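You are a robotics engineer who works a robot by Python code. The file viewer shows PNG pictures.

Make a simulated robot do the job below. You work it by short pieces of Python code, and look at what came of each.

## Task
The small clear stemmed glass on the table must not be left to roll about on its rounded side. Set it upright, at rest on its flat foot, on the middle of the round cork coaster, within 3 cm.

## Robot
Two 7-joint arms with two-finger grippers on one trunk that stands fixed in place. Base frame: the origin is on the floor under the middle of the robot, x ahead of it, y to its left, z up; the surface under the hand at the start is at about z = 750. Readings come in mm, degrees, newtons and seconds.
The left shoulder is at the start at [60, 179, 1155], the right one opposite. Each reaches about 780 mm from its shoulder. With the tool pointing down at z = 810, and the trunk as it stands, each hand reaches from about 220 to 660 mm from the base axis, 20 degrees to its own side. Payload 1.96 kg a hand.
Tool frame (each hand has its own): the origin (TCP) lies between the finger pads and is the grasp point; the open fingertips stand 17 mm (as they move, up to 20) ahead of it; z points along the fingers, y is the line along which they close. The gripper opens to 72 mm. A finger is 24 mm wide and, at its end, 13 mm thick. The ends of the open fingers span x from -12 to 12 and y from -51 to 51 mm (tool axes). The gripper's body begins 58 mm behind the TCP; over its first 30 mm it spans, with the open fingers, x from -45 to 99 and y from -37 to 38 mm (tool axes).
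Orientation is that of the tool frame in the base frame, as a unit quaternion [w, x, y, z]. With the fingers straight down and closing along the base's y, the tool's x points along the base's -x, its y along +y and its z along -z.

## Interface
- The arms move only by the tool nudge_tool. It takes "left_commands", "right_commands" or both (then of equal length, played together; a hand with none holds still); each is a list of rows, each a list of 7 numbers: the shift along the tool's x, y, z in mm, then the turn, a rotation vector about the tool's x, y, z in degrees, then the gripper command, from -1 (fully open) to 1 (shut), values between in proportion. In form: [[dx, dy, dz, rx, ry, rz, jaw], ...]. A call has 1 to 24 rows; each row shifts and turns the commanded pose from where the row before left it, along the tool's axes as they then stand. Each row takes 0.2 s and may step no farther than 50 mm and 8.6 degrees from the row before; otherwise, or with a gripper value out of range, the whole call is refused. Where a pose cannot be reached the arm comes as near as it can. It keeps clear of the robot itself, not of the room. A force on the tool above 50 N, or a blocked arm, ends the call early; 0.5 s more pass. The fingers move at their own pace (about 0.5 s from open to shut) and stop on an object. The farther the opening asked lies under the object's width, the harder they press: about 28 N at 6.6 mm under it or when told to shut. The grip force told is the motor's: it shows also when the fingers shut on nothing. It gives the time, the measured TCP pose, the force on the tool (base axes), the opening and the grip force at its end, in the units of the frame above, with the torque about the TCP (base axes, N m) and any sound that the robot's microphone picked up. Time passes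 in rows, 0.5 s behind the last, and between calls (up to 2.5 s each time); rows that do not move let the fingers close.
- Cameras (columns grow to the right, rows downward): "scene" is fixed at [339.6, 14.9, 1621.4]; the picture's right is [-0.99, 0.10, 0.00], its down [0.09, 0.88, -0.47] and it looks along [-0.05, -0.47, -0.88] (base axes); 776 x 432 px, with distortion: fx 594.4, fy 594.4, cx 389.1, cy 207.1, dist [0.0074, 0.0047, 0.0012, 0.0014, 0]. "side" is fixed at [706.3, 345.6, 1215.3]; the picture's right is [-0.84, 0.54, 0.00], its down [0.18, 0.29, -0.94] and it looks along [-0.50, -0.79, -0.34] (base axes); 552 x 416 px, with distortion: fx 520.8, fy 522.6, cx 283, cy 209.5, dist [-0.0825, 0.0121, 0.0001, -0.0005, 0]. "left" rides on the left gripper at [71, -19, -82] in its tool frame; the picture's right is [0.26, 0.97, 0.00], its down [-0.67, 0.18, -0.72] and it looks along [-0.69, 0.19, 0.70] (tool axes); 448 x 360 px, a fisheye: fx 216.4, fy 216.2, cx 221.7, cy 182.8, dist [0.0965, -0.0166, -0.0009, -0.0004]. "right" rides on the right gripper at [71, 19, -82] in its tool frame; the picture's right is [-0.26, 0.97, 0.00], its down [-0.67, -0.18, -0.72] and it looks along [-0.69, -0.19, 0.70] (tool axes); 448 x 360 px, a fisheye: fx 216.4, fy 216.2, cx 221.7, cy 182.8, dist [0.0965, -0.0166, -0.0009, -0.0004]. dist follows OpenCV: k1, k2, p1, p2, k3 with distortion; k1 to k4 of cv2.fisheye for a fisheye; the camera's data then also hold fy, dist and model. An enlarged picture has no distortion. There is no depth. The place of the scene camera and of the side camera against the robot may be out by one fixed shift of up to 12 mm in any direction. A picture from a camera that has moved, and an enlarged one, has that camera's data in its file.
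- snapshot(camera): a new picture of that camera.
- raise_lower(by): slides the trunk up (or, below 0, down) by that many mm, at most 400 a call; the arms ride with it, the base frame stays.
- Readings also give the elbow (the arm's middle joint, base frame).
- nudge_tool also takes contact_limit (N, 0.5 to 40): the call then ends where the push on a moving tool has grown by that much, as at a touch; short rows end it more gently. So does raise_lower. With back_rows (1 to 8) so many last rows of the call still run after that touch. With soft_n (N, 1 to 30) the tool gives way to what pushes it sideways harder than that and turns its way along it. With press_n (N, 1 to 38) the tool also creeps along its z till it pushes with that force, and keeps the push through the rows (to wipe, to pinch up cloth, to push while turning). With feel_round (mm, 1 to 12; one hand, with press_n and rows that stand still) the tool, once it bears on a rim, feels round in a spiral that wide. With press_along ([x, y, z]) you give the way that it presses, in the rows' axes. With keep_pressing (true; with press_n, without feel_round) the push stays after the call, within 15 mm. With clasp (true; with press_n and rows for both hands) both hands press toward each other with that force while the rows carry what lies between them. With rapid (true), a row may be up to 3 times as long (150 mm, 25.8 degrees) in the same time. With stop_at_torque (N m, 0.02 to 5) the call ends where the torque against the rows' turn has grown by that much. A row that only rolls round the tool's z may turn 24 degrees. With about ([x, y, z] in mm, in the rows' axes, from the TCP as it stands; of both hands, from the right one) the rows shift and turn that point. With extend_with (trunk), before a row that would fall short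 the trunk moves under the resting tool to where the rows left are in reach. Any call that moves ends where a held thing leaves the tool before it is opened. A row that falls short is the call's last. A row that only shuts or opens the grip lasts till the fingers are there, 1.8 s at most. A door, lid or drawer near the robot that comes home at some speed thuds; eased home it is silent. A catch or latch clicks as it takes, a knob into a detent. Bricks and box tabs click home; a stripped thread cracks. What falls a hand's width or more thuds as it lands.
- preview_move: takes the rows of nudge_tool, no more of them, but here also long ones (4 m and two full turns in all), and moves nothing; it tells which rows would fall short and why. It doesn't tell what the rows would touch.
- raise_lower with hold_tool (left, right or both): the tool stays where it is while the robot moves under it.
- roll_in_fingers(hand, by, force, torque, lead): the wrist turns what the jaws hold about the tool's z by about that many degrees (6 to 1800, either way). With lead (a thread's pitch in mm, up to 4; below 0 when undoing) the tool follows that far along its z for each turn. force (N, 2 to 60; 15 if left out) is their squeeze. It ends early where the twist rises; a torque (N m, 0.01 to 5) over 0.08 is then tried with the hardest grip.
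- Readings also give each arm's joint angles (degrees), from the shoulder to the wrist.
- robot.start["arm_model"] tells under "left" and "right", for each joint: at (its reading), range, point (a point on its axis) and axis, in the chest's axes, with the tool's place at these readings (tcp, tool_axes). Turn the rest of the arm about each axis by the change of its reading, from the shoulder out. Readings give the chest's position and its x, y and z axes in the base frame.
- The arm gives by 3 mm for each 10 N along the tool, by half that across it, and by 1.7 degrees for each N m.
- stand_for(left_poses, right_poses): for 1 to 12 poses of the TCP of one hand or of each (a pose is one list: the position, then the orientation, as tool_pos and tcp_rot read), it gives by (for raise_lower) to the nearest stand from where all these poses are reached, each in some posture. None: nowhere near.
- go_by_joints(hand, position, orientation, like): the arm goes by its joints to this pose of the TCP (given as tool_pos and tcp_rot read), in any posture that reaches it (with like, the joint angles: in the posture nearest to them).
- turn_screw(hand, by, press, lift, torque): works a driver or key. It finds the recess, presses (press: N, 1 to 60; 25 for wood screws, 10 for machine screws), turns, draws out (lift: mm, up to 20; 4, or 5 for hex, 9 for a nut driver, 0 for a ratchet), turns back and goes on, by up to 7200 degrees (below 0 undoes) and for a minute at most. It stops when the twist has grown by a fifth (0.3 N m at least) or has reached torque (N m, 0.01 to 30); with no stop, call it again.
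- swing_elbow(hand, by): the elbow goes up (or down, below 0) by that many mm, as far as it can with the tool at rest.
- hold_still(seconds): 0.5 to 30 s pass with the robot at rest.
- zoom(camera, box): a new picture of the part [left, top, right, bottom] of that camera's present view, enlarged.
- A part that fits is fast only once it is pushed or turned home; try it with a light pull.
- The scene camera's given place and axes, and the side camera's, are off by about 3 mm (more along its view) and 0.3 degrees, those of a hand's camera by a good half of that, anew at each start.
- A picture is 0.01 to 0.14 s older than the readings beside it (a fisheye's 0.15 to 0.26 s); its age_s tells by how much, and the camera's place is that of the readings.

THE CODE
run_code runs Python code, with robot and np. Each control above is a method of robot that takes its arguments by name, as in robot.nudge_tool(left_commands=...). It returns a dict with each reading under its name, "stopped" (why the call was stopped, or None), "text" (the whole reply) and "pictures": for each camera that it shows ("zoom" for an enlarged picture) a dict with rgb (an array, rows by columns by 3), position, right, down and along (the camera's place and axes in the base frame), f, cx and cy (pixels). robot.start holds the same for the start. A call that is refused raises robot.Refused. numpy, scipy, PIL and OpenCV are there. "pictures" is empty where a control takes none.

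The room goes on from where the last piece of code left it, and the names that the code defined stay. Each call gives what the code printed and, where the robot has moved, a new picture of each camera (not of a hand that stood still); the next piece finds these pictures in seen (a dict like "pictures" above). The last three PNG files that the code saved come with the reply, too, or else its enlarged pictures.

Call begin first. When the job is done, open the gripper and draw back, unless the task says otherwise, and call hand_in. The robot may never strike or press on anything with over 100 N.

Request:
begin()

```text
The code runs in /workdir/runs/start0.
t: 0.0
left_tool_pos: [402.8, -11.2, 1051.2]
left_tcp_rot: [-0.001, 0.0, 1.0, 0.001]
left_contact_force: [-0.1, -0.6, 0.2]
left_torque: [-0.01, 0.03, -0.01]
left_gripper_width: 72.0
left_gripper_force: 0.1
left_joint angles: [-28.0, 18.5, 1.0, 108.3, -0.4, 53.2, 29.2]
left_elbow: [164.4, 118.1, 1402.0]
right_tool_pos: [268.8, -376.9, 1024.3]
right_tcp_rot: [0.0, 0.0, 1.0, 0.001]
right_contact_force: [0.1, -0.4, 0.6]
right_torque: [0.0, -0.01, 0.0]
right_gripper_width: 71.8
right_gripper_force: 0.1
right_joint angles: [54.2, 3.8, 10.9, 134.0, -1.1, 42.3, -42.6]
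right_elbow: [97.3, -218.1, 1421.5]
trunk travel left (down, up): [-700.0, 290.0]
chest position: [2.1, -0.8, 1155.8]
chest axes: [[1.0, -0.0002, -0.0011], [0.0002, 1.0, 0.001], [0.0011, -0.001, 1.0]]
at 0 s; pictures: scene, right, left, side
```

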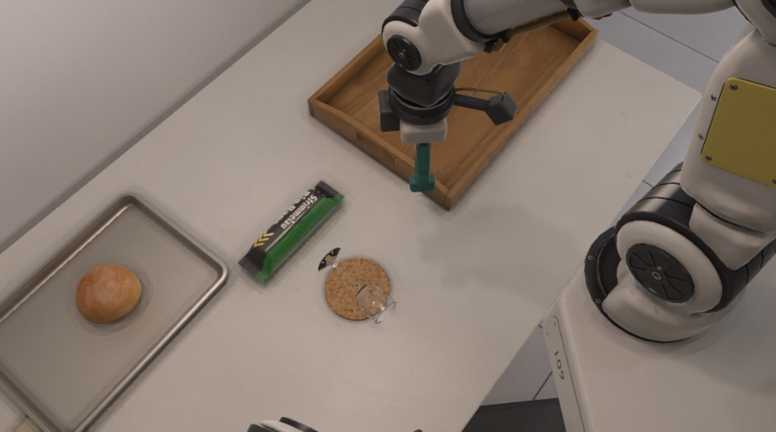

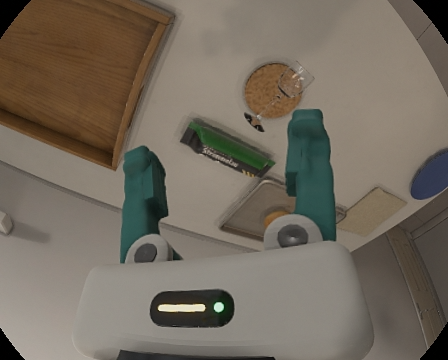

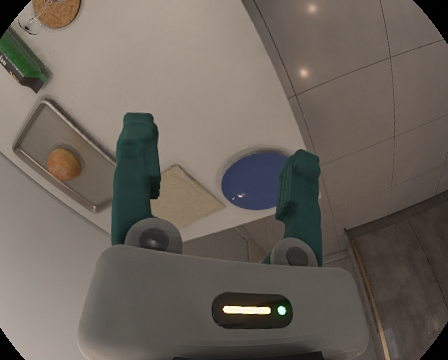

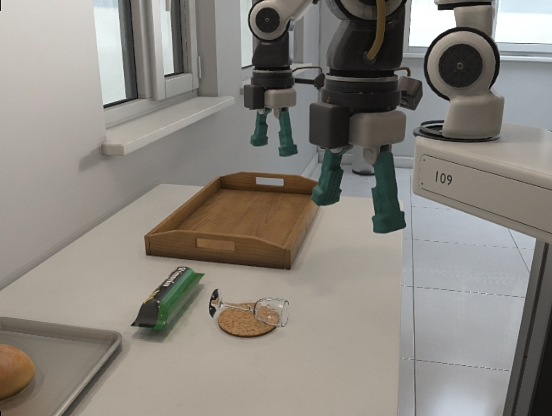

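```python
from PIL import Image
import json
print(robot.start.keys())
print(robot.start["arm_model"])
for k,p in robot.start["pictures"].items():
    print(k,{kk:(vv if kk!='rgb' else vv.shape) for kk,vv in p.items()})
z1=robot.zoom(camera="scene",box=[300,230,420,340])
z2=robot.zoom(camera="side",box=[195,265,305,355])
z3=robot.zoom(camera="right",box=[230,50,325,140])
for z in (z1,z2,z3):
    p=z["pictures"]["zoom"]
    print({kk:(vv if kk!='rgb' else vv.shape) for kk,vv in p.items()})
```

```text
dict_keys(['stopped', 'text', 't', 'left_tool_pos', 'left_tcp_rot', 'left_contact_force', 'left_torque', 'left_gripper_width', 'left_gripper_force', 'left_joint angles', 'left_elbow', 'right_tool_pos', 'right_tcp_rot', 'right_contact_force', 'right_torque', 'right_gripper_width', 'right_gripper_force', 'right_joint angles', 'right_elbow', 'trunk travel left (down, up)', 'chest position', 'chest axes', 'pictures', 'arm_model'])
{'left': {'at': [-28.03, 18.53, 1.0, 108.28, -0.39, 53.19, 29.21], 'range': [[-129.0, 129.0], [-18.0, 155.0], [-147.0, 147.0], [2.0, 147.0], [-164.0, 164.0], [-115.0, 55.0], [-172.0, 172.0]], 'point': [[58.8, 179.6, -99.7], [58.7, 179.7, 0.3], [81.4, 167.7, 77.1], [162.8, 123.7, 245.4], [251.1, 74.6, 213.2], [400.0, -8.7, 85.9], [400.0, -8.8, 15.9]], 'axis': [[-0.0011, 0.001, 1.0], [0.4699, 0.8827, -0.0004], [-0.2795, 0.1484, -0.9486], [0.4844, 0.8748, -0.0059], [-0.6995, 0.3914, 0.598], [0.488, 0.8728, -0.0004], [-0.0011, 0.001, 1.0]], 'slides': [False, False, False, False, False, False, False], 'tcp': [400.2, -8.9, -102.1], 'tool_axes': [[-1.0, 0.0, -0.0011], [0.0, 1.0, -0.001], [0.0011, -0.001, -1.0]]}, 'right': {'at': [54.24, 3.78, 10.89, 134.02, -1.05, 42.28, -42.58], 'range': [[-129.0, 129.0], [-18.0, 155.0], [-147.0, 147.0], [2.0, 147.0], [-164.0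, 164.0], [-115.0, 55.0], [-172.0, 172.0]], 'point': [[58.8, -177.5, -99.4], [58.7, -177.4, 0.6], [61.8, -181.7, 81.4], [93.9, -215.2, 267.8], [162.0, -278.7, 217.1], [267.6, -375.7, 59.8], [267.7, -375.8, -10.2]], 'axis': [[0.0011, -0.001, -1.0], [0.8114, 0.5844, 0.0003], [0.0374, -0.0525, 0.9979], [0.6867, 0.7268, 0.0125], [0.4961, -0.4559, -0.7389], [0.6768, 0.7362, 0.0001], [0.001, -0.0008, -1.0]], 'slides': [False, False, False, False, False, False, False], 'tcp': [267.8, -375.9, -128.2], 'tool_axes': [[-1.0, 0.0002, -0.001], [0.0002, 1.0, -0.0008], [0.001, -0.0008, -1.0]]}}
scene {'position': array([ 339.6,   14.9, 1621.4]), 'right': array([-0.995 ,  0.0999,  0.    ]), 'down': array([ 0.0881,  0.8774, -0.4717]), 'along': array([-0.0471, -0.4693, -0.8818]), 'f': 594.4, 'cx': 389.1, 'cy': 207.1, 'fy': 594.4, 'dist': array([0.0074, 0.0047, 0.0012, 0.0014, 0.    ]), 'model': 'radial', 'age_s': 0.029, 'rgb': (432, 776, 3)}
right {'position': array([ 199.7, -359.5, 1105.9]), 'right': array([0.2623, 0.965 , 0.0011]), 'down': array([ 0.6755, -0.1845,  0.7139]), 'along': array([ 0.6891, -0.1865, -0.7003]), 'f': 216.4, 'cx': 221.7, 'cy': 182.8, 'fy': 216.2, 'dist': array([ 0.0965, -0.0166, -0.0009, -0.0004]), 'model': 'fisheye', 'age_s': 0.22, 'rgb': (360, 448, 3)}
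left {'position': array([ 332.6,  -29.5, 1133.2]), 'right': array([-2.632e-01,  9.647e-01,  7.000e-04]), 'down': array([0.6743, 0.1835, 0.7152]), 'along': array([ 0.6899,  0.1887, -0.6989]), 'f': 216.4, 'cx': 221.7, 'cy': 182.8, 'fy': 216.2, 'dist': array([ 0.0965, -0.0166, -0.0009, -0.0004]), 'model': 'fisheye', 'age_s': 0.164, 'rgb': (360, 448, 3)}
side {'position': array([ 706.3,  345.6, 1215.3]), 'right': array([-0.8442,  0.5359,  0.    ]), 'down': array([ 0.1824,  0.2873, -0.9403]), 'along': array([-0.504 , -0.7939, -0.3403]), 'f': 520.8, 'cx': 283.0, 'cy': 209.5, 'fy': 522.6, 'dist': array([-0.0825,  0.0121,  0.0001, -0.0005,  0.    ]), 'model': 'radial', 'age_s': 0.03, 'rgb': (416, 552, 3)}
{'position': array([ 339.6,   14.9, 1621.4]), 'right': array([-0.995 ,  0.0999,  0.    ]), 'down': array([ 0.0881,  0.8774, -0.4717]), 'along': array([-0.0471, -0.4693, -0.8818]), 'f': 2359.7, 'cx': 503.7, 'cy': -91.1, 'age_s': 0.029, 'rgb': (436, 776, 3)}
{'position': array([ 706.3,  345.6, 1215.3]), 'right': array([-0.8442,  0.5359,  0.    ]), 'down': array([ 0.1824,  0.2873, -0.9403]), 'along': array([-0.504 , -0.7939, -0.3403]), 'f': 2389.6, 'cx': 428.5, 'cy': -254.1, 'age_s': 0.03, 'rgb': (417, 552, 3)}
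{'position': array([ 199.7, -359.5, 1105.9]), 'right': array([0.2623, 0.965 , 0.0011]), 'down': array([ 0.6755, -0.1845,  0.7139]), 'along': array([ 0.6891, -0.1865, -0.7003]), 'f': 854.3, 'cx': -33.1, 'cy': 618.6, 'age_s': 0.22, 'rgb': (448, 448, 3)}
at 0 s; pictures: 002_zoom.png, 003_zoom.png, 004_zoom.png
```

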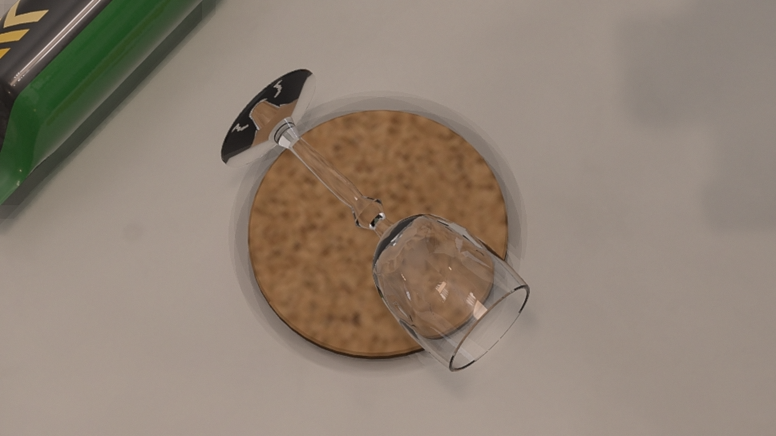

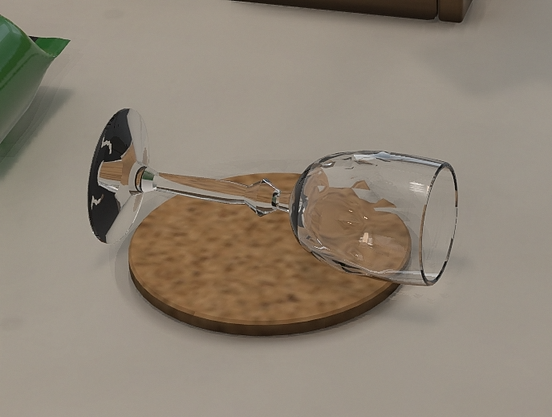

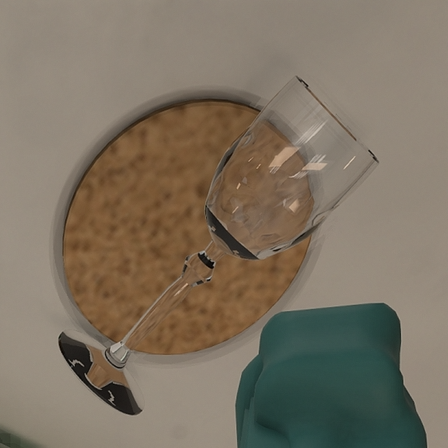

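```python
def ray(p,u,v):
    d=np.array(p['along'])+np.array(p['right'])*(u-p['cx'])/p['f']+np.array(p['down'])*(v-p['cy'])/p.get('fy',p['f'])
    return np.array(p['position'],float),d/np.linalg.norm(d)
def tri(*rays):
    A=np.zeros((3,3));b=np.zeros(3)
    for o,d in rays:
        M=np.eye(3)-np.outer(d,d);A+=M;b+=M@o
    x=np.linalg.solve(A,b)
    return x.round(1),[round(float(np.linalg.norm(np.cross(x-o,d))),1) for o,d in rays]
def onz(p,u,v,z):
    o,d=ray(p,u,v);return o+d*(z-o[2])/d[2]
def proj(p,X):
    X=np.atleast_2d(X)-np.array(p['position'])
    a=X@np.array(p['along'])
    return np.stack([p['cx']+p['f']*(X@np.array(p['right']))/a,p['cy']+p.get('fy',p['f'])*(X@np.array(p['down']))/a],-1)
S,D,Rr=[z["pictures"]["zoom"] for z in (z1,z2,z3)]
pts={'foot':((266,116),(114,176),(100,375)),'rim':((489,327),(439,223),(338,118)),'coaster':((378,233),(270,248),(188,227)),'knop':((368,213),(262,197),(199,267))}
for k,(a,b,c) in pts.items():
    print(k,tri(ray(S,*a),ray(D,*b),ray(Rr,*c)),tri(ray(S,*a),ray(D,*b)),tri(ray(S,*a),ray(Rr,*c)))
print('foot d',np.linalg.norm(onz(S,222,162,772)-onz(S,311,71,772)))
print('rim d',np.linalg.norm(onz(S,451,369,778)-onz(S,528,287,778)))
print('bowl d',np.linalg.norm(onz(S,392,312,778)-onz(S,470,232,778)))
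print('coaster d',np.linalg.norm(onz(S,248,233,756)-onz(S,508,233,756)))
```

```text
foot (array([ 395.8, -353.6,  776.5]), [0.5, 0.7, 0.2]) (array([ 395.8, -353.8,  776.4]), [0.6, 0.6]) (array([ 395.4, -353.4,  776.6]), [0.1, 0.1])
rim (array([ 317.9, -259.7,  779.9]), [0.6, 0.2, 0.7]) (array([ 317.7, -259.3,  780.1]), [0.2, 0.2]) (array([ 318.1, -259.7,  779.4]), [0.6, 0.6])
coaster (array([ 355.1, -309.8,  755. ]), [1.1, 2.2, 2.6]) (array([ 356.7, -309. ,  756.9]), [0.8, 0.8]) (array([ 355.1, -309.4,  751.9]), [1.4, 1.4])
knop (array([ 359.1, -309.5,  778.1]), [0.6, 0.8, 0.3]) (array([ 359.4, -309.3,  778.4]), [0.7, 0.7]) (array([ 358.9, -309.3,  777.5]), [0.2, 0.2])
foot d 50.57646197035349
rim d 42.377588754017914
bowl d 42.57573146724966
coaster d 100.73351341985347
at 0 s; pictures: none, as the robot has not moved
```

```python
from scipy.spatial.transform import Rotation as Rot
from scipy.optimize import least_squares
import cv2
def q2R(q): return Rot.from_quat([q[1],q[2],q[3],q[0]]).as_matrix()
def R2q(R):
    x,y,z,w=Rot.from_matrix(R).as_quat();return [float(w),float(x),float(y),float(z)]
AM=robot.start['arm_model']
def fk(hand,q,chest=None):
    m=AM[hand];R=np.eye(3);t=np.zeros(3);pts=[]
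    for i in range(7):
        ax=np.array(m['axis'][i]);ax/=np.linalg.norm(ax);p=np.array(m['point'][i])
        pts.append(R@p+t)
        Ri=Rot.from_rotvec(ax*np.radians(q[i]-m['at'][i])).as_matrix()
        t=t+R@(p-Ri@p);R=R@Ri
    c=np.array(robot.start['chest position']) if chest is None else chest
    return R@np.array(m['tcp'])+t+c,R@np.array(m['tool_axes']).T,np.array(pts)+c
def ik(hand,P,R,q0,w=0.02):
    rg=np.array(AM[hand]['range'])
    def f(q):
        p,r,_=fk(hand,q)
        return np.r_[p-P,200*Rot.from_matrix(r@R.T).as_rotvec(),w*(q-q0)]
    s=least_squares(f,np.clip(q0,rg[:,0]+3.1,rg[:,1]-3.1),bounds=(rg[:,0]+3,rg[:,1]-3))
    return s.x,np.linalg.norm(s.fun[:6])
F=np.array([395.8,-353.6,776.5]);M=np.array([317.9,-259.7,779.9])
a=(M-F)/np.linalg.norm(M-F);ah=np.r_[a[:2],0];ah/=np.linalg.norm(ah);up=np.array([0,0,1.])
print(a,np.linalg.norm(M-F))
def toolR(az,t,camup):
    h=np.array([np.cos(np.radians(az)),np.sin(np.radians(az)),0]);t=np.radians(t)
    z=h*np.sin(t)-up*np.cos(t);x=(h*np.cos(t)+up*np.sin(t))*(1 if camup else -1)
    return np.c_[x,np.cross(z,x),z]
azg=np.degrees(np.arctan2(-ah[1],-ah[0]));print('az',azg)
G=F+a*95
for hand in('right','left'):
    q0=np.array(robot.start[hand+'_joint angles'])
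    for name,P,R in(('grasp',G,toolR(azg,45,True)),('place',np.array([355.5,-309.5,851]),toolR(azg,45,False)),('place-20',np.array([355.5,-309.5,851]),toolR(-20,45,False))):
        for j7 in ((-150,150) if name=='grasp' else (0,)):
            qq=q0.copy();qq[6]=j7;qq[5]=0
            q,e=ik(hand,P,R,qq);print(hand,name,q.round(0),round(e,1),'elbow',fk(hand,q)[2][3].round(0))
sc=robot.start['pictures']['scene']
for uv in [(700,92),(463,431),(448,209),(308,110),(343,197),(262,283),(228,272)]: print(uv,onz(sc,*uv,750).round(0))
print('tray rim',onz(sc,448,197,790))
```

```text
[-0.63824207  0.76933158  0.02785652] 122.05400444065738
az -50.32069708087885
right grasp [   9.   70.    6.  131.   38.  -64. -169.] 0.0 elbow [ 323. -218. 1216.]
right grasp [ 38.  77.  23. 131.  29. -78. 169.] 0.0 elbow [ 283. -333. 1184.]
right place [ 22.  52.  11. 139.  37. -59.  -1.] 0.0 elbow [ 281. -260. 1294.]
right place-20 [ 40.  53.  10. 142.  -5. -58. -13.] 0.0 elbow [ 244. -326. 1292.]
left grasp [ -72.   75.  -12.   87.   11.  -24. -169.] 0.0 elbow [ 150.  -76. 1193.]
left grasp [-54.  75.  10.  87.  23. -29. 158.] 0.0 elbow [ 215.  -42. 1194.]
left place [-66.  65.  -6.  87.  20. -16.  -5.] 0.0 elbow [ 168.  -57. 1241.]
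left place-20 [-100.   83.  -47.   75.   15.   13.   63.] 0.0 elbow [  40.  -92. 1167.]
(700, 92) [-305. -632.  750.]
(463, 431) [226. -89. 750.]
(448, 209) [ 196. -436.  750.]
(308, 110) [ 420. -663.  750.]
(343, 197) [ 368. -476.  750.]
(262, 283) [ 503. -335.  750.]
(228, 272) [ 556. -359.  750.]
tray rim [ 199.54687938 -436.40202029  790.        ]
at 0 s; pictures: none, as the robot has not moved
```

```python
def ik_fix(hand,P,R,q0,j,val):
    rg=np.array(AM[hand]['range']).astype(float);rg[6]=[-400,400]
    def f(q):
        p,r,_=fk(hand,q)
        return np.r_[p-P,200*Rot.from_matrix(r@R.T).as_rotvec(),5*(q[j]-val)]
    s=least_squares(f,np.clip(q0,rg[:,0]+1.1,rg[:,1]-1.1),bounds=(rg[:,0]+1,rg[:,1]-1))
    return s.x,np.linalg.norm(s.fun[:6])
for t in (45,35):
  for dz in (4,120):
    print('t',t,'dz',dz)
    q=np.array([9,70,6,131,38,-64,-169.])
    for j3 in (-50,-30,-15,0,15,30,50):
        qq,e=ik_fix('right',G+[0,0,dz],toolR(azg,t,True),q,2,j3)
        print(qq.round(0),round(e,1),fk('right',qq)[2][3].round(0))
def rows_to(P0,R0,P1,R1,jaw,n=None,step=30,ang=6):
    rv=Rot.from_matrix(R0.T@R1).as_rotvec()
    if n is None: n=int(max(1,np.ceil(np.linalg.norm(P1-P0)/step),np.ceil(np.degrees(np.linalg.norm(rv))/ang)))
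    rows=[];R=R0.copy()
    for i in range(n):
        d=R.T@(P1-P0)/n
        rows.append([*map(float,d),*map(float,np.degrees(rv/n)),float(jaw)])
        R=R@Rot.from_rotvec(rv/n).as_matrix()
    return rows
st=robot.start
P0=np.array(st['right_tool_pos']);R0=q2R(st['right_tcp_rot'])
rows=rows_to(P0,R0,G+[0,0,150],toolR(azg,45,True),-1,n=24)
print(robot.preview_move(right_commands=rows)['text'])
```

```text
t 45 dz 4
[-90. 115. -47. 130. -42. -37.  -4.] 22.9 [  86.   56. 1020.]
[ -51.   83.  -30.  131.   30.  -31. -110.] 0.0 [ 246.   21. 1160.]
[ -24.   72.  -15.  131.   40.  -46. -143.] 0.0 [ 309.  -79. 1209.]
[  -0.   69.   -0.  131.   39.  -59. -162.] 0.0 [ 325. -178. 1222.]
[  24.   72.   15.  131.   34.  -71. -180.] 0.0 [ 309. -276. 1209.]
[  51.   83.   30.  131.   23.  -84. -202.] 0.0 [ 247. -377. 1160.]
[  90.  115.   47.  130.    4.  -94. -251.] 22.9 [  86. -412. 1020.]
t 45 dz 120
[-66.  67. -50. 146.  -0. -20. -89.] 11.5 [ 191.   46. 1240.]
[ -37.   47.  -30.  146.   42.  -32. -151.] 11.5 [ 244.  -60. 1320.]
[ -19.   41.  -15.  146.   48.  -41. -166.] 11.5 [ 256. -120. 1337.]
[  -1.   40.   -0.  146.   50.  -49. -175.] 11.5 [ 260. -174. 1342.]
[  17.   41.   15.  146.   50.  -57. -184.] 11.5 [ 258. -228. 1337.]
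[  35.   47.   30.  146.   48.  -66. -193.] 11.5 [ 248. -288. 1320.]
[  64.   67.   50.  146.   39.  -85. -214.] 11.5 [ 199. -397. 1240.]
t 35 dz 4
[-85. 115. -49. 132. -38. -47. -13.] 10.5 [ 109.   54. 1023.]
[ -39.   75.  -30.  132.   11.  -31. -108.] 0.0 [ 280.  -22. 1198.]
[ -16.   66.  -15.  132.   28.  -38. -143.] 0.0 [ 313. -115. 1238.]
[   5.   63.    0.  132.   34.  -47. -165.] 0.0 [ 316. -202. 1248.]
[  27.   66.   15.  132.   34.  -57. -183.] 0.0 [ 297. -286. 1238.]
[  50.   75.   30.  132.   31.  -68. -203.] 0.0 [ 247. -372. 1199.]
[  95.  115.   49.  132.   11.  -88. -256.] 10.5 [  64. -416. 1024.]
t 35 dz 120
[-53.  54. -50. 146. -16. -19. -92.] 7.8 [ 221.  -10. 1299.]
[ -29.   39.  -30.  146.   31.  -22. -153.] 7.8 [ 237. -101. 1349.]
[ -12.   34.  -15.  146.   43.  -28. -171.] 7.8 [ 239. -150. 1360.]
[   5.   33.   -0.  146.   48.  -34. -183.] 7.8 [ 237. -193. 1364.]
[  21.   34.   15.  146.   51.  -40. -192.] 7.8 [ 231. -236. 1360.]
[  38.   39.   30.  146.   53.  -48. -200.] 7.8 [ 222. -284. 1349.]
[  63.   54.   50.  146.   51.  -64. -216.] 7.8 [ 190. -371. 1299.]
right hand would fall short: row 15, 18, 20, 22, 24 (row 15: joint 4 at its end (1 is at the shoulder); short by 3.0 mm and 3.0 degrees; the last pose is in reach with the trunk moved by 50.0 mm; with extend_with the robot looks for a place from which the rows are in reach)
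at 0 s; pictures: scene, side
```

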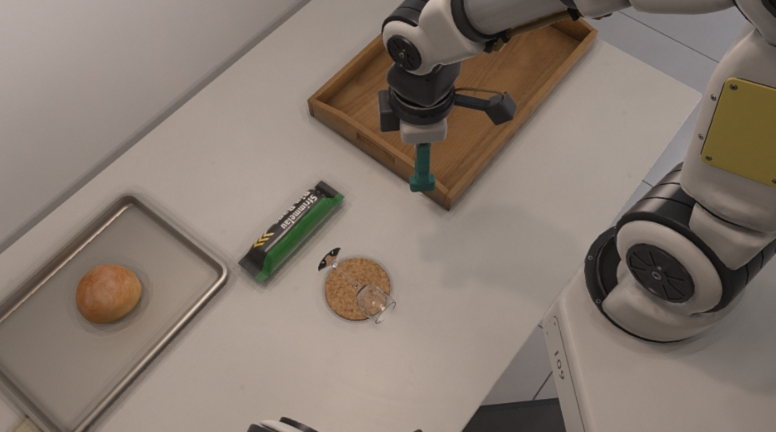

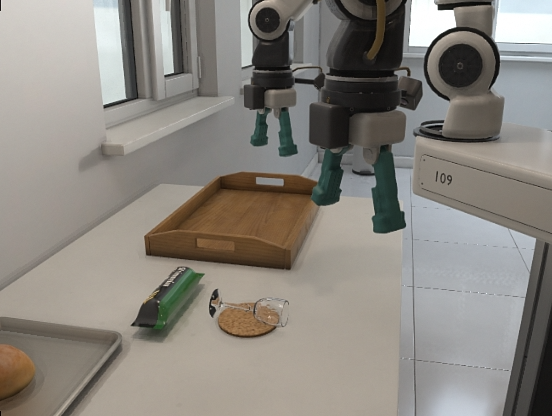

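```python
C=np.array([355.5,-309.5,756.])
for hand,q in(('right',np.array([0,69,0,131,39,-59,-162.])),('left',np.array([-54,75,10,87,23,-29,158.]))):
  for tr in ((80,140) if hand=='right' else (0,)):
    for nm,P,R,j7 in(('grasp',G+[0,0,4],toolR(azg,45,True),q[6]),('lift',G+[0,0,130],toolR(azg,45,True),q[6]),('turned',G+[0,0,130],toolR(azg,45,False),0),('place',C+[0,0,95],toolR(azg,45,False),0)):
        print(hand,'trunk',tr,nm)
        for j3 in (-30,-15,0,15,30):
            q0=q.copy();q0[6]=j7
            qq,e=ik_fix(hand,P-[0,0,tr],R,q0,2,j3)
            print('  ',qq.round(0),round(e,1),(fk(hand,qq)[2][3]+[0,0,tr]).round(0))
```

```text
right trunk 80 grasp
   [-62. 104. -30. 115.  29. -23. -90.] 0.0 [ 197.   37. 1140.]
   [ -27.   90.  -15.  115.   44.  -44. -138.] 0.0 [ 305.  -63. 1204.]
   [  -0.   86.    0.  115.   39.  -60. -161.] 0.0 [ 332. -178. 1220.]
   [  27.   90.   15.  115.   28.  -74. -183.] 0.0 [ 306. -293. 1204.]
   [  61.  104.   30.  115.    8.  -84. -214.] 0.0 [ 198. -393. 1140.]
right trunk 80 lift
   [ -45.   69.  -30.  139.   31.  -34. -123.] 0.0 [ 260.   -6. 1306.]
   [ -21.   60.  -15.  139.   40.  -46. -149.] 0.0 [ 297.  -95. 1342.]
   [  -0.   58.    0.  139.   41.  -57. -165.] 0.0 [ 307. -178. 1352.]
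   [  21.   60.   15.  139.   38.  -67. -179.] 0.0 [ 298. -261. 1342.]
   [  45.   69.   30.  139.   32.  -79. -196.] 0.0 [ 260. -350. 1306.]
right trunk 80 turned
   [-45.  69. -30. 139.  31. -34.  57.] 0.0 [ 260.   -6. 1306.]
   [-21.  60. -15. 139.  40. -46.  31.] 0.0 [ 297.  -95. 1342.]
   [ -0.  58.   0. 139.  41. -57.  15.] 0.0 [ 307. -178. 1352.]
   [ 21.  60.  15. 139.  38. -67.   1.] 0.0 [ 298. -261. 1342.]
   [ 44.  69.  30. 139.  32. -79. -16.] 0.0 [ 260. -350. 1306.]
right trunk 80 place
   [-39.  84. -30. 126.  27. -35.  63.] 0.0 [ 283.  -20. 1237.]
   [-14.  73. -15. 126.  35. -47.  33.] 0.0 [ 323. -120. 1282.]
   [  8.  71.  -0. 126.  34. -58.  13.] 0.0 [ 324. -214. 1294.]
   [ 30.  73.  15. 126.  30. -68.  -5.] 0.0 [ 297. -305. 1282.]
   [ 55.  84.  30. 126.  21. -78. -27.] 0.0 [ 232. -390. 1238.]
right trunk 140 grasp
   [-67. 118. -30. 101.  33. -16. -84.] 0.0 [ 164.   22. 1143.]
   [ -29.  102.  -15.  101.   49.  -41. -139.] 0.0 [ 291.  -63. 1207.]
   [  -0.   99.   -0.  101.   39.  -59. -162.] 0.0 [ 323. -178. 1223.]
   [  28.  102.   15.  101.   25.  -72. -185.] 0.0 [ 291. -292. 1207.]
   [  67.  118.   30.  101.   -1.  -80. -220.] 0.0 [ 165. -378. 1144.]
right trunk 140 lift
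   [ -53.   87.  -30.  129.   29.  -30. -106.] 0.0 [ 239.   27. 1281.]
   [ -24.   75.  -15.  129.   40.  -46. -142.] 0.0 [ 310.  -75. 1334.]
   [  -0.   72.   -0.  129.   39.  -60. -162.] 0.0 [ 328. -178. 1347.]
   [  24.   75.   15.  129.   33.  -72. -180.] 0.0 [ 310. -280. 1334.]
   [  53.   87.   30.  129.   21.  -84. -204.] 0.0 [ 240. -383. 1281.]
right trunk 140 turned
   [-53.  87. -30. 129.  29. -30.  74.] 0.0 [ 239.   27. 1281.]
   [-24.  75. -15. 129.  40. -46.  38.] 0.0 [ 310.  -75. 1334.]
   [ -0.  72.  -0. 129.  39. -60.  18.] 0.0 [ 328. -178. 1347.]
   [ 24.  75.  15. 129.  33. -72.  -0.] 0.0 [ 310. -280. 1334.]
   [ 52.  87.  30. 129.  21. -84. -24.] 0.0 [ 240. -383. 1281.]
right trunk 140 place
   [-44.  99. -30. 114.  30. -30.  72.] 0.0 [ 260.   -7. 1227.]
   [-16.  87. -15. 114.  38. -46.  36.] 0.0 [ 324. -110. 1279.]
   [  8.  83.   0. 114.  34. -59.  14.] 0.0 [ 330. -215. 1293.]
   [ 32.  87.  15. 114.  26. -69.  -7.] 0.0 [ 296. -314. 1279.]
   [ 60.  99.  30. 114.  11. -78. -33.] 0.0 [ 207. -397. 1227.]
left trunk 0 grasp
   [-87.  80. -30.  87.  -4. -23. 226.] 0.0 [  90.  -91. 1173.]
   [-75.  75. -15.  87.   9. -24. 196.] 0.0 [ 140.  -79. 1194.]
   [-62.  73.  -0.  87.  19. -26. 171.] 0.0 [ 187.  -58. 1200.]
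   [-49.  75.  15.  87.  25. -30. 150.] 0.0 [ 230.  -31. 1194.]
   [-37.  80.  30.  87.  27. -36. 131.] 0.0 [ 268.    3. 1173.]
left trunk 0 lift
   [-88.  55. -30. 103. -16. -17. 226.] 0.0 [  88.  -59. 1285.]
   [-75.  51. -15. 103.   8. -16. 192.] 0.0 [ 130.  -42. 1299.]
   [-62.  50.  -0. 103.  27. -19. 163.] 0.0 [ 168.  -23. 1304.]
   [-49.  51.  15. 103.  38. -23. 142.] 0.0 [ 205.   -2. 1299.]
   [-37.  55.  30. 103.  43. -30. 126.] 0.0 [ 243.   23. 1285.]
left trunk 0 turned
   [-88.  55. -30. 103. -16. -17.  46.] 0.0 [  88.  -59. 1285.]
   [-75.  51. -15. 103.   8. -16.  12.] 0.0 [ 129.  -42. 1299.]
   [-62.  50.  -0. 103.  27. -19. -17.] 0.0 [ 168.  -23. 1304.]
   [-49.  51.  15. 103.  38. -23. -38.] 0.0 [ 205.   -2. 1299.]
   [-37.  55.  30. 103.  43. -30. -54.] 0.0 [ 243.   23. 1285.]
left trunk 0 place
   [-85.  70. -30.  87. -19. -16.  54.] 0.0 [ 103.  -82. 1219.]
   [-73.  66. -15.  87.   7. -15.  15.] 0.0 [ 144.  -67. 1236.]
   [-61.  64.  -0.  87.  27. -17. -18.] 0.0 [ 184.  -48. 1242.]
   [-50.  66.  15.  87.  38. -23. -41.] 0.0 [ 222.  -25. 1236.]
   [-38.  70.  30.  87.  42. -29. -59.] 0.0 [ 257.    2. 1219.]
at 0 s; pictures: none, as the robot has not moved
```

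```python
last=robot.raise_lower(by=120)
print(last['text'])
def cur(r=None):
    r=r or last
    return np.array(r['right_tool_pos'],float),q2R(r['right_tcp_rot'])
P0,R0=cur()
Rg=toolR(azg,45,True)
rows=rows_to(P0,R0,G+[0,0,130],Rg,-1,n=24)
print(robot.preview_move(right_commands=rows)['text'])
```

```text
t: 2.0
left_tool_pos: [402.3, -12.0, 1169.2]
left_tcp_rot: [-0.002, 0.0, 1.0, 0.001]
left_contact_force: [0.9, 1.3, -0.1]
left_torque: [-0.05, -0.03, 0.05]
left_gripper_width: 72.0
left_gripper_force: 0.0
left_joint angles: [-27.9, 18.7, 1.1, 108.3, -0.5, 53.1, 29.2]
left_elbow: [165.3, 122.7, 1519.2]
right_tool_pos: [270.5, -377.6, 1144.2]
right_tcp_rot: [-0.001, 0.0, 1.0, 0.001]
right_contact_force: [-0.2, -0.2, 0.0]
right_torque: [-0.02, -0.01, 0.0]
right_gripper_width: 71.8
right_gripper_force: 0.0
right_joint angles: [54.3, 3.9, 11.0, 134.0, -1.1, 42.3, -42.5]
right_elbow: [96.8, -215.0, 1545.3]
trunk travel left (down, up): [-820.0, 170.0]
chest position: [2.7, -2.6, 1274.5]
chest axes: [[1.0, 0.0, -0.0013], [0.0, 1.0, 0.0011], [0.0013, -0.0011, 1.0]]
every row is in reach
at 2 s; pictures: scene, right, left, side
```

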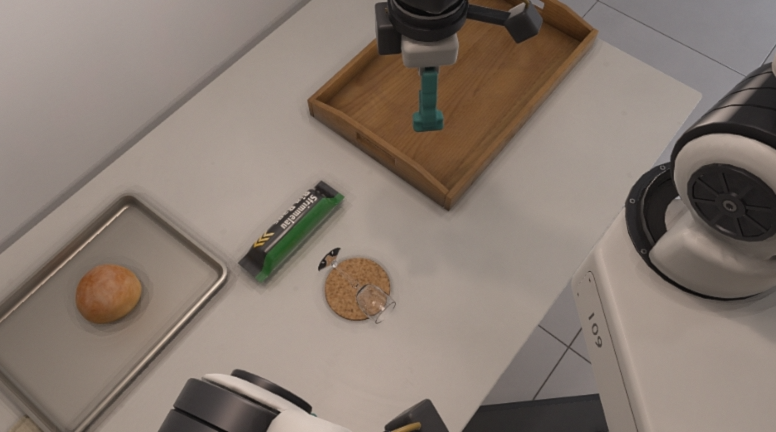

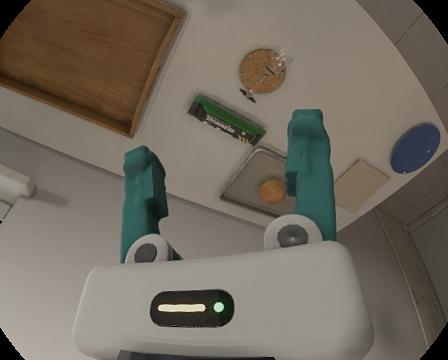

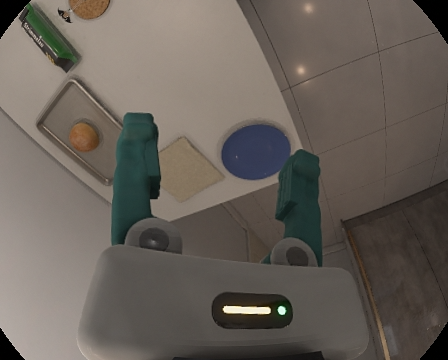

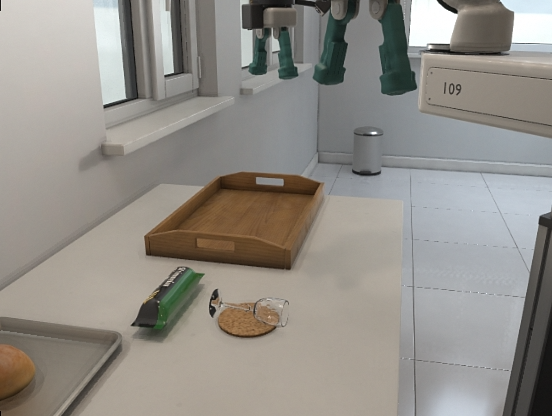

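```python
last=robot.nudge_tool(left_commands=[[4,25,0,0,0,0,-1]]*7)
print(last['stopped'],last['left_tool_pos'])
P0,R0=cur()
rows=rows_to(P0,R0,G+[0,0,130],Rg,-1,n=24)
print(robot.preview_move(right_commands=rows)['text'])
last=robot.nudge_tool(right_commands=rows)
print(last['text'])
P,R=cur();print(P-(G+[0,0,130]),np.degrees(Rot.from_matrix(R@Rg.T).as_rotvec()))
```

```text
None [373.9, 164.2, 1169.4]
every row is in reach
t: 10.4
left_tool_pos: [373.9, 163.2, 1170.7]
left_tcp_rot: [-0.001, 0.0, 1.0, 0.0]
left_contact_force: [-0.6, -0.4, -0.3]
left_torque: [-0.03, 0.0, 0.04]
left_gripper_width: 72.0
left_gripper_force: 0.0
left_joint angles: [-10.8, 4.6, -8.2, 127.1, 0.8, 48.4, 2.0]
left_elbow: [114.2, 172.0, 1541.1]
right_tool_pos: [332.3, -281.0, 911.7]
right_tcp_rot: [0.163, 0.837, -0.393, 0.345]
right_contact_force: [-0.1, -0.1, 0.0]
right_torque: [0.01, 0.0, 0.02]
right_gripper_width: 71.8
right_gripper_force: 0.0
right_joint angles: [-21.3, 68.9, -13.7, 133.5, -140.3, 48.0, 34.8]
right_elbow: [307.4, -89.8, 1341.4]
right joints allow a turn about the tool's z of: [150.0, -260.0]
trunk travel left (down, up): [-820.0, 170.0]
chest position: [1.9, 0.8, 1275.4]
chest axes: [[1.0, 0.0, -0.0015], [0.0, 1.0, -0.0001], [0.0015, 0.0001, 1.0]]
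[-2.8670037  -0.48650004  2.55363046] [ 0.05584141  0.17217252 -0.02271994]
at 10 s; pictures: scene, right, left, side
```

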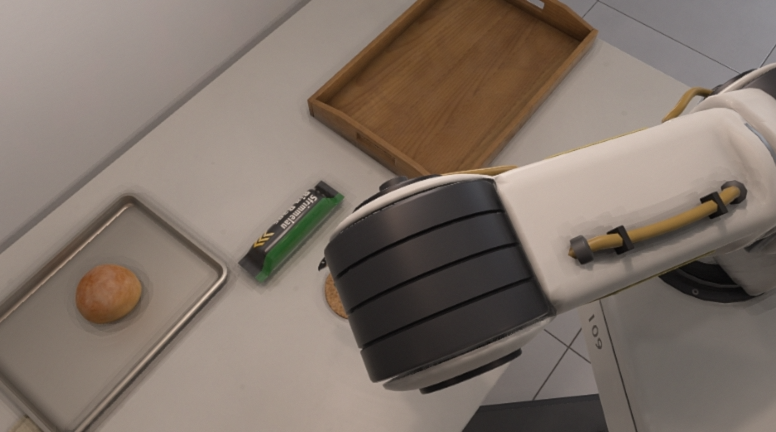

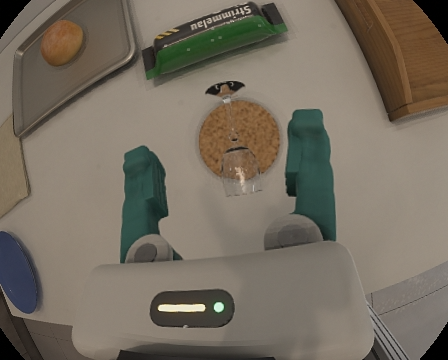

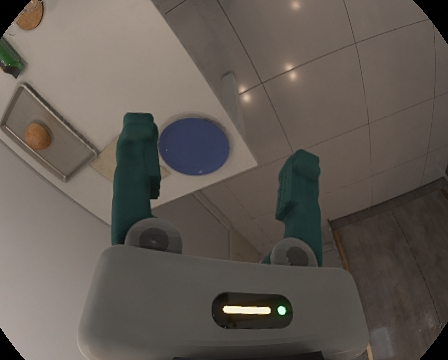

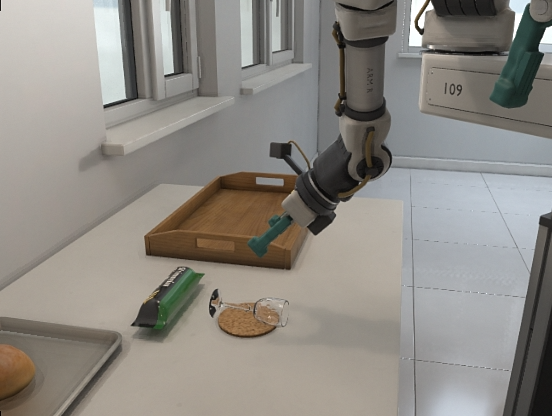

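```python
from PIL import ImageDraw
def show(p,name,marks=(),scale=2):
    im=Image.fromarray(np.asarray(p['rgb'],dtype=np.uint8));im=im.resize((im.width*scale,im.height*scale),Image.LANCZOS)
    d=ImageDraw.Draw(im)
    for X,col in marks:
        for u,v in proj(p,X):
            u=(u+.5)*scale;v=(v+.5)*scale
            d.ellipse([u-1.5,v-1.5,u+1.5,v+1.5],fill=col)
    im.save(name)
def circ(c,n,r,k=40):
    n=np.array(n,float)/np.linalg.norm(n);e=np.cross(n,[0.3,0.1,1.]);e/=np.linalg.norm(e);f=np.cross(n,e)
    t=np.linspace(0,2*np.pi,k,endpoint=False)
    return c+r*(np.outer(np.cos(t),e)+np.outer(np.sin(t),f))
W1=robot.zoom(camera='right',box=[170,70,305,205])['pictures']['zoom']
D1=robot.zoom(camera="side",box=[195,265,305,355])['pictures']['zoom']
mk=[(circ(F,a,25.3),'red'),(circ(M,a,21.2),'red'),(circ(C,up,50.3),'blue'),(np.array([F+a*s for s in range(0,123,10)]),'lime')]
show(W1,'w1.png',mk);show(D1,'d1.png',mk)
```

```text
at 10 s; pictures: w1.png, d1.png
```

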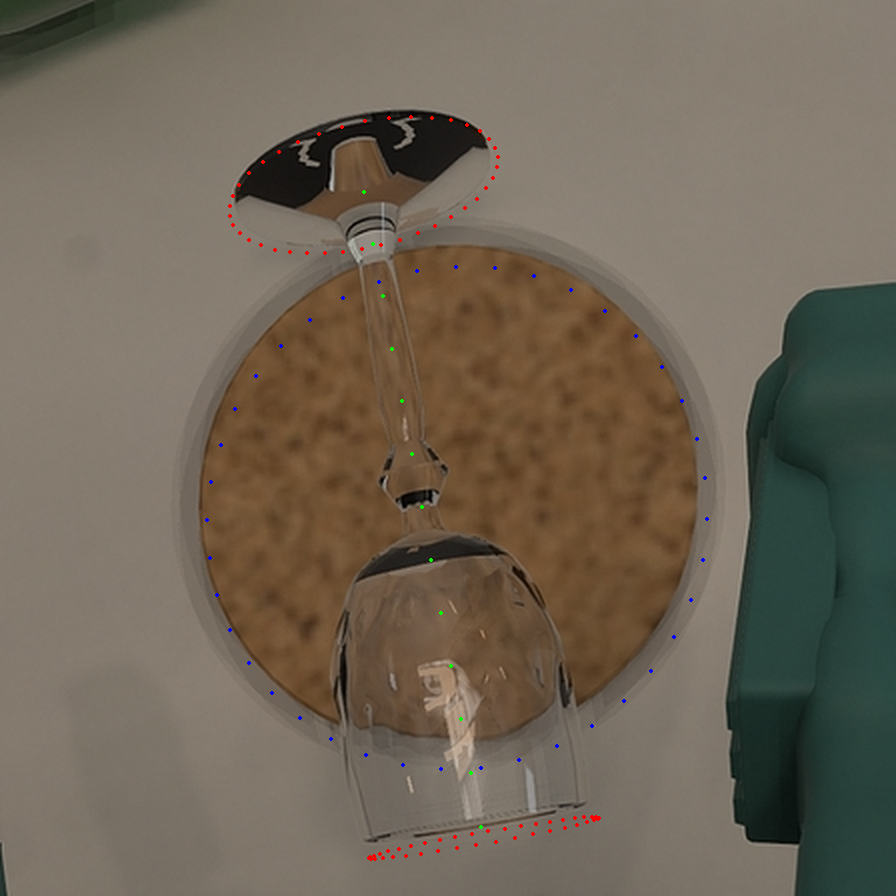

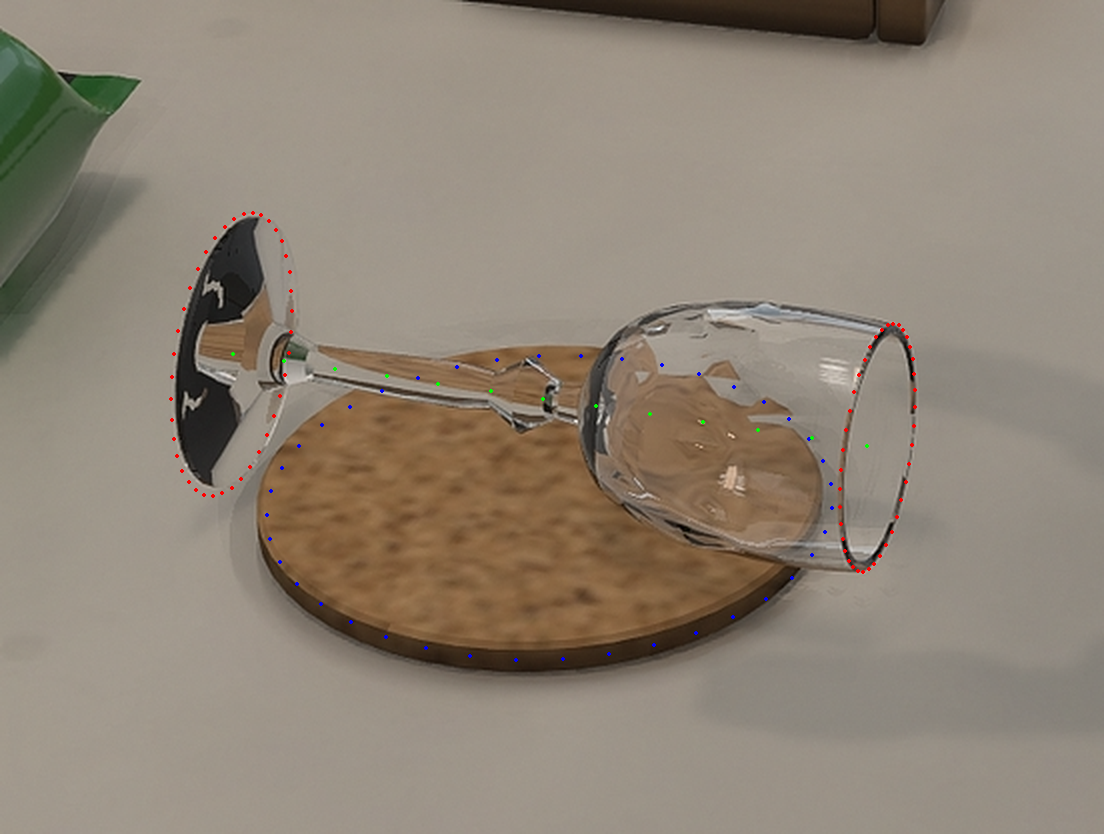

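```python
def rep(r):
    print('stopped',r['stopped'],'| pos',r['right_tool_pos'],'| F',r['right_contact_force'],'T',r['right_torque'],'| w',r['right_gripper_width'],'gf',r['right_gripper_force'],'| q',r['right_joint angles'])
    for l in r['text'].split('\n'):
        if any(k in l for k in('sound','short','hear','allow','left the')): print('   ',l)
def goto(P1,R1,jaw,step=20,ang=5,n=None,**kw):
    global last
    P0,R0=cur()
    rows=rows_to(P0,R0,np.array(P1,float),R1,jaw,n=n,step=step,ang=ang)
    last=robot.nudge_tool(right_commands=rows,**kw);rep(last)
    P,R=cur();print('   err',(P-P1).round(1),np.degrees(Rot.from_matrix(R@R1.T).as_rotvec()).round(2))
G=F+a*95
goto(G+[0,0,42],Rg,-1,step=12)
W2=robot.zoom(camera='right',box=[140,40,340,240])['pictures']['zoom']
P,R=cur()
mk2=mk+[(np.array([P-[0,0,d] for d in (0,42)]),'yellow')]
show(W2,'w2.png',mk2)
D2=robot.zoom(camera="side",box=[185,230,335,345])['pictures']['zoom']
show(D2,'d2.png',mk2)
```

```text
stopped None | pos [334.3, -281.5, 819.0] | F [0.0, -0.4, 0.4] T [0.0, 0.0, 0.02] | w 71.8 gf 0.1 | q [-30.0, 91.6, -16.6, 114.4, -136.4, 42.4, 44.8]
    right joints allow a turn about the tool's z of: [140.0, -70.0]
   err [-0.9 -1.  -2.1] [0.11 0.15 0.11]
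at 13 s; pictures: scene, right, side, w2.png, d2.png
```

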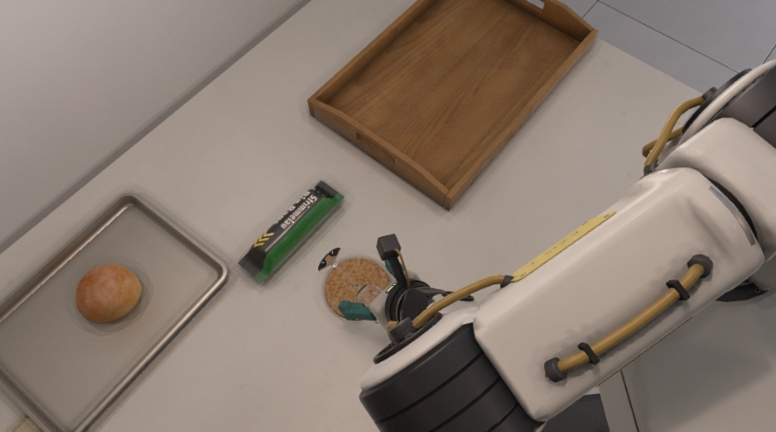

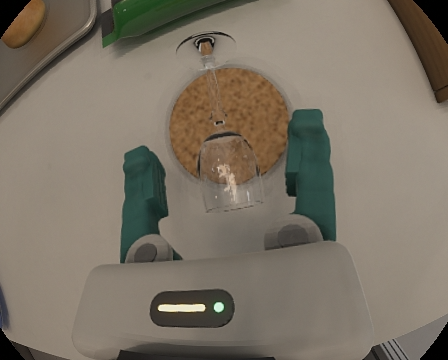

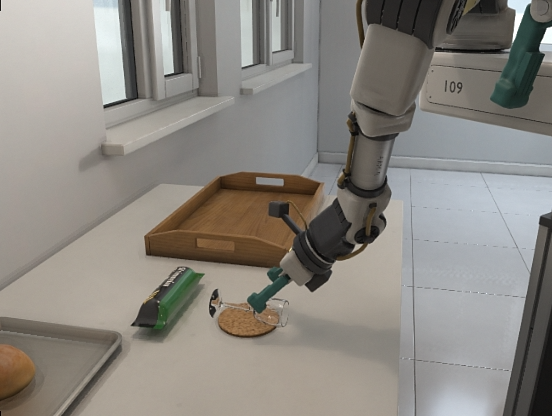

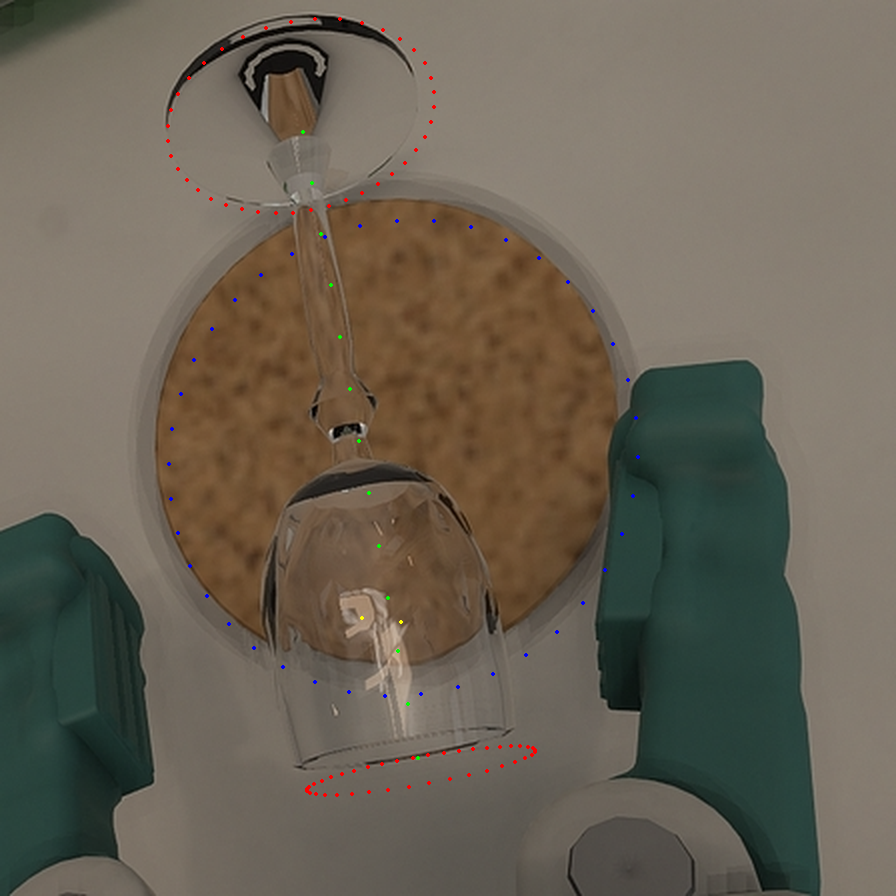

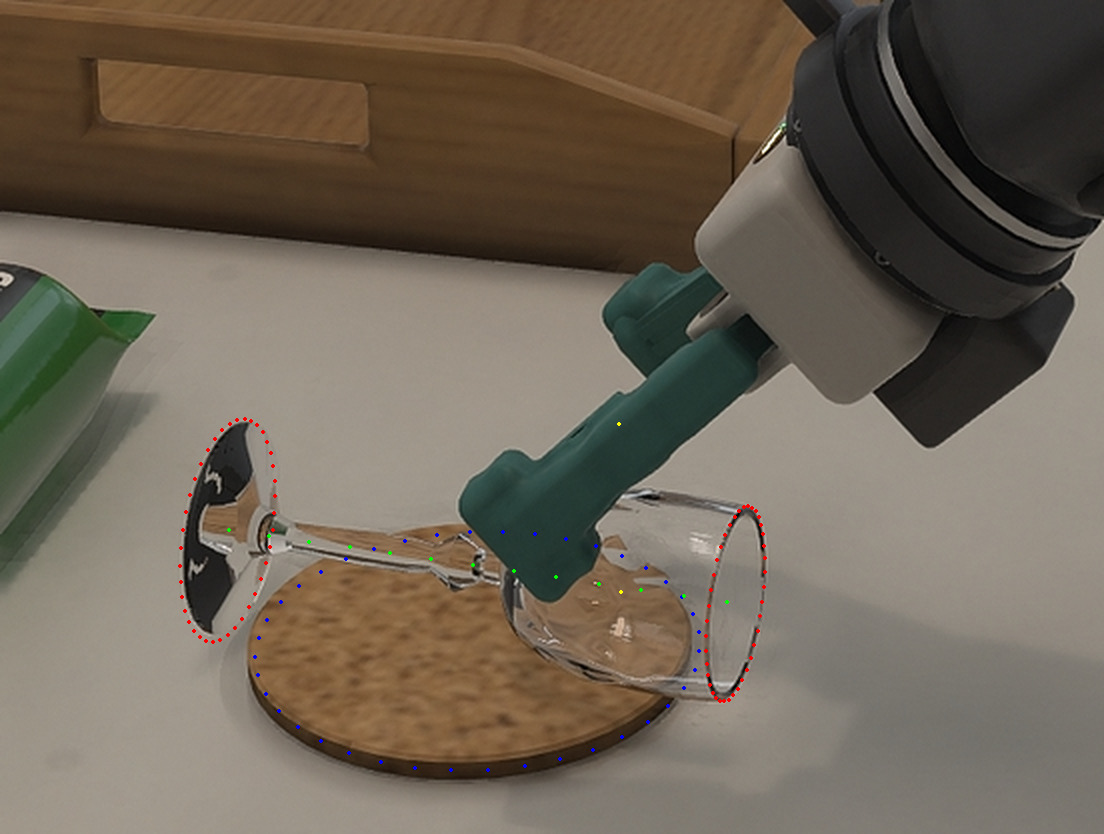

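```python
hdir=-ah; ydir=Rg[:,1]
Gt=G-2*ydir+1.5*hdir; Gt[2]=782.5
print(Gt,ydir)
P0,R0=cur()
Rp=toolR(azg,45,False)
C=np.array([357.8,-314,756.])
for sgn in(-1,1):
    rows=rows_to(P0,R0,Gt,Rg,-1,n=1)+rows_to(Gt,Rg,Gt+[0,0,130],Rg,-1,n=3)+[[0,0,0,0,0,sgn*15,-1]]*12+rows_to(Gt+[0,0,130],Rp,C+[0,0,95],Rp,-1,n=3)
    print(sgn,robot.preview_move(right_commands=rows)['text'])
```

```text
[ 337.66399896 -280.39096565  782.5       ] [-7.69630248e-01 -6.38489844e-01 -2.77555756e-17]
-1 every row is in reach
1 right hand would fall short: row 15, 16, 17, 18, 19 (row 15: joint 6, 7 at its end (1 is at the shoulder); short by 1.0 mm and 14.0 degrees; another posture of the arm reaches the last pose; with extend_with the robot looks for a place from which the rows are in reach)
at 13 s; pictures: scene, side
```

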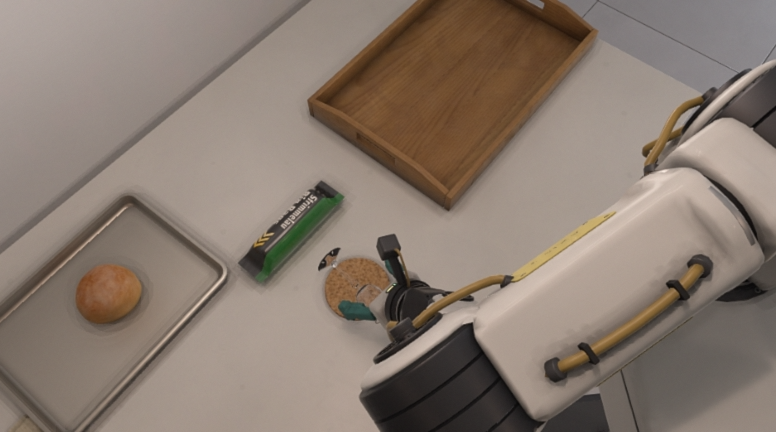

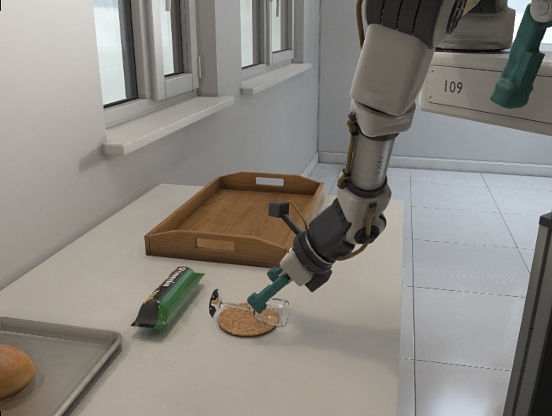

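```python
goto(Gt+[0,0,22],Rg,-1,step=8)
goto(Gt,Rg,-1,step=4,contact_limit=4)
W3=robot.zoom(camera='right',box=[110,0,370,260])['pictures']['zoom']
P,R=cur()
mk2=[(np.array([P]),'yellow')]
show(W3,'w3.png',mk2)
D3=robot.zoom(camera="side",box=[195,260,315,350])['pictures']['zoom']
show(D3,'d3.png',mk2)
```

```text
stopped None | pos [339.9, -280.1, 803.6] | F [-0.1, 0.3, -0.4] T [0.01, 0.01, 0.0] | w 71.8 gf 0.1 | q [-29.9, 94.5, -16.3, 110.4, -134.5, 42.0, 43.6]
    right joints allow a turn about the tool's z of: [140.0, -60.0]
   err [ 2.2  0.3 -0.9] [ 0.05 -0.23  0.16]
stopped None | pos [337.2, -278.1, 784.5] | F [-0.1, -0.9, -0.6] T [-0.02, -0.01, 0.0] | w 71.8 gf 0.1 | q [-29.9, 98.3, -15.6, 105.9, -131.6, 41.5, 41.9]
    right joints allow a turn about the tool's z of: [150.0, -50.0]
   err [-0.5  2.3  2. ] [-0.37 -0.24 -0.16]
at 15 s; pictures: scene, right, side, w3.png, d3.png
```

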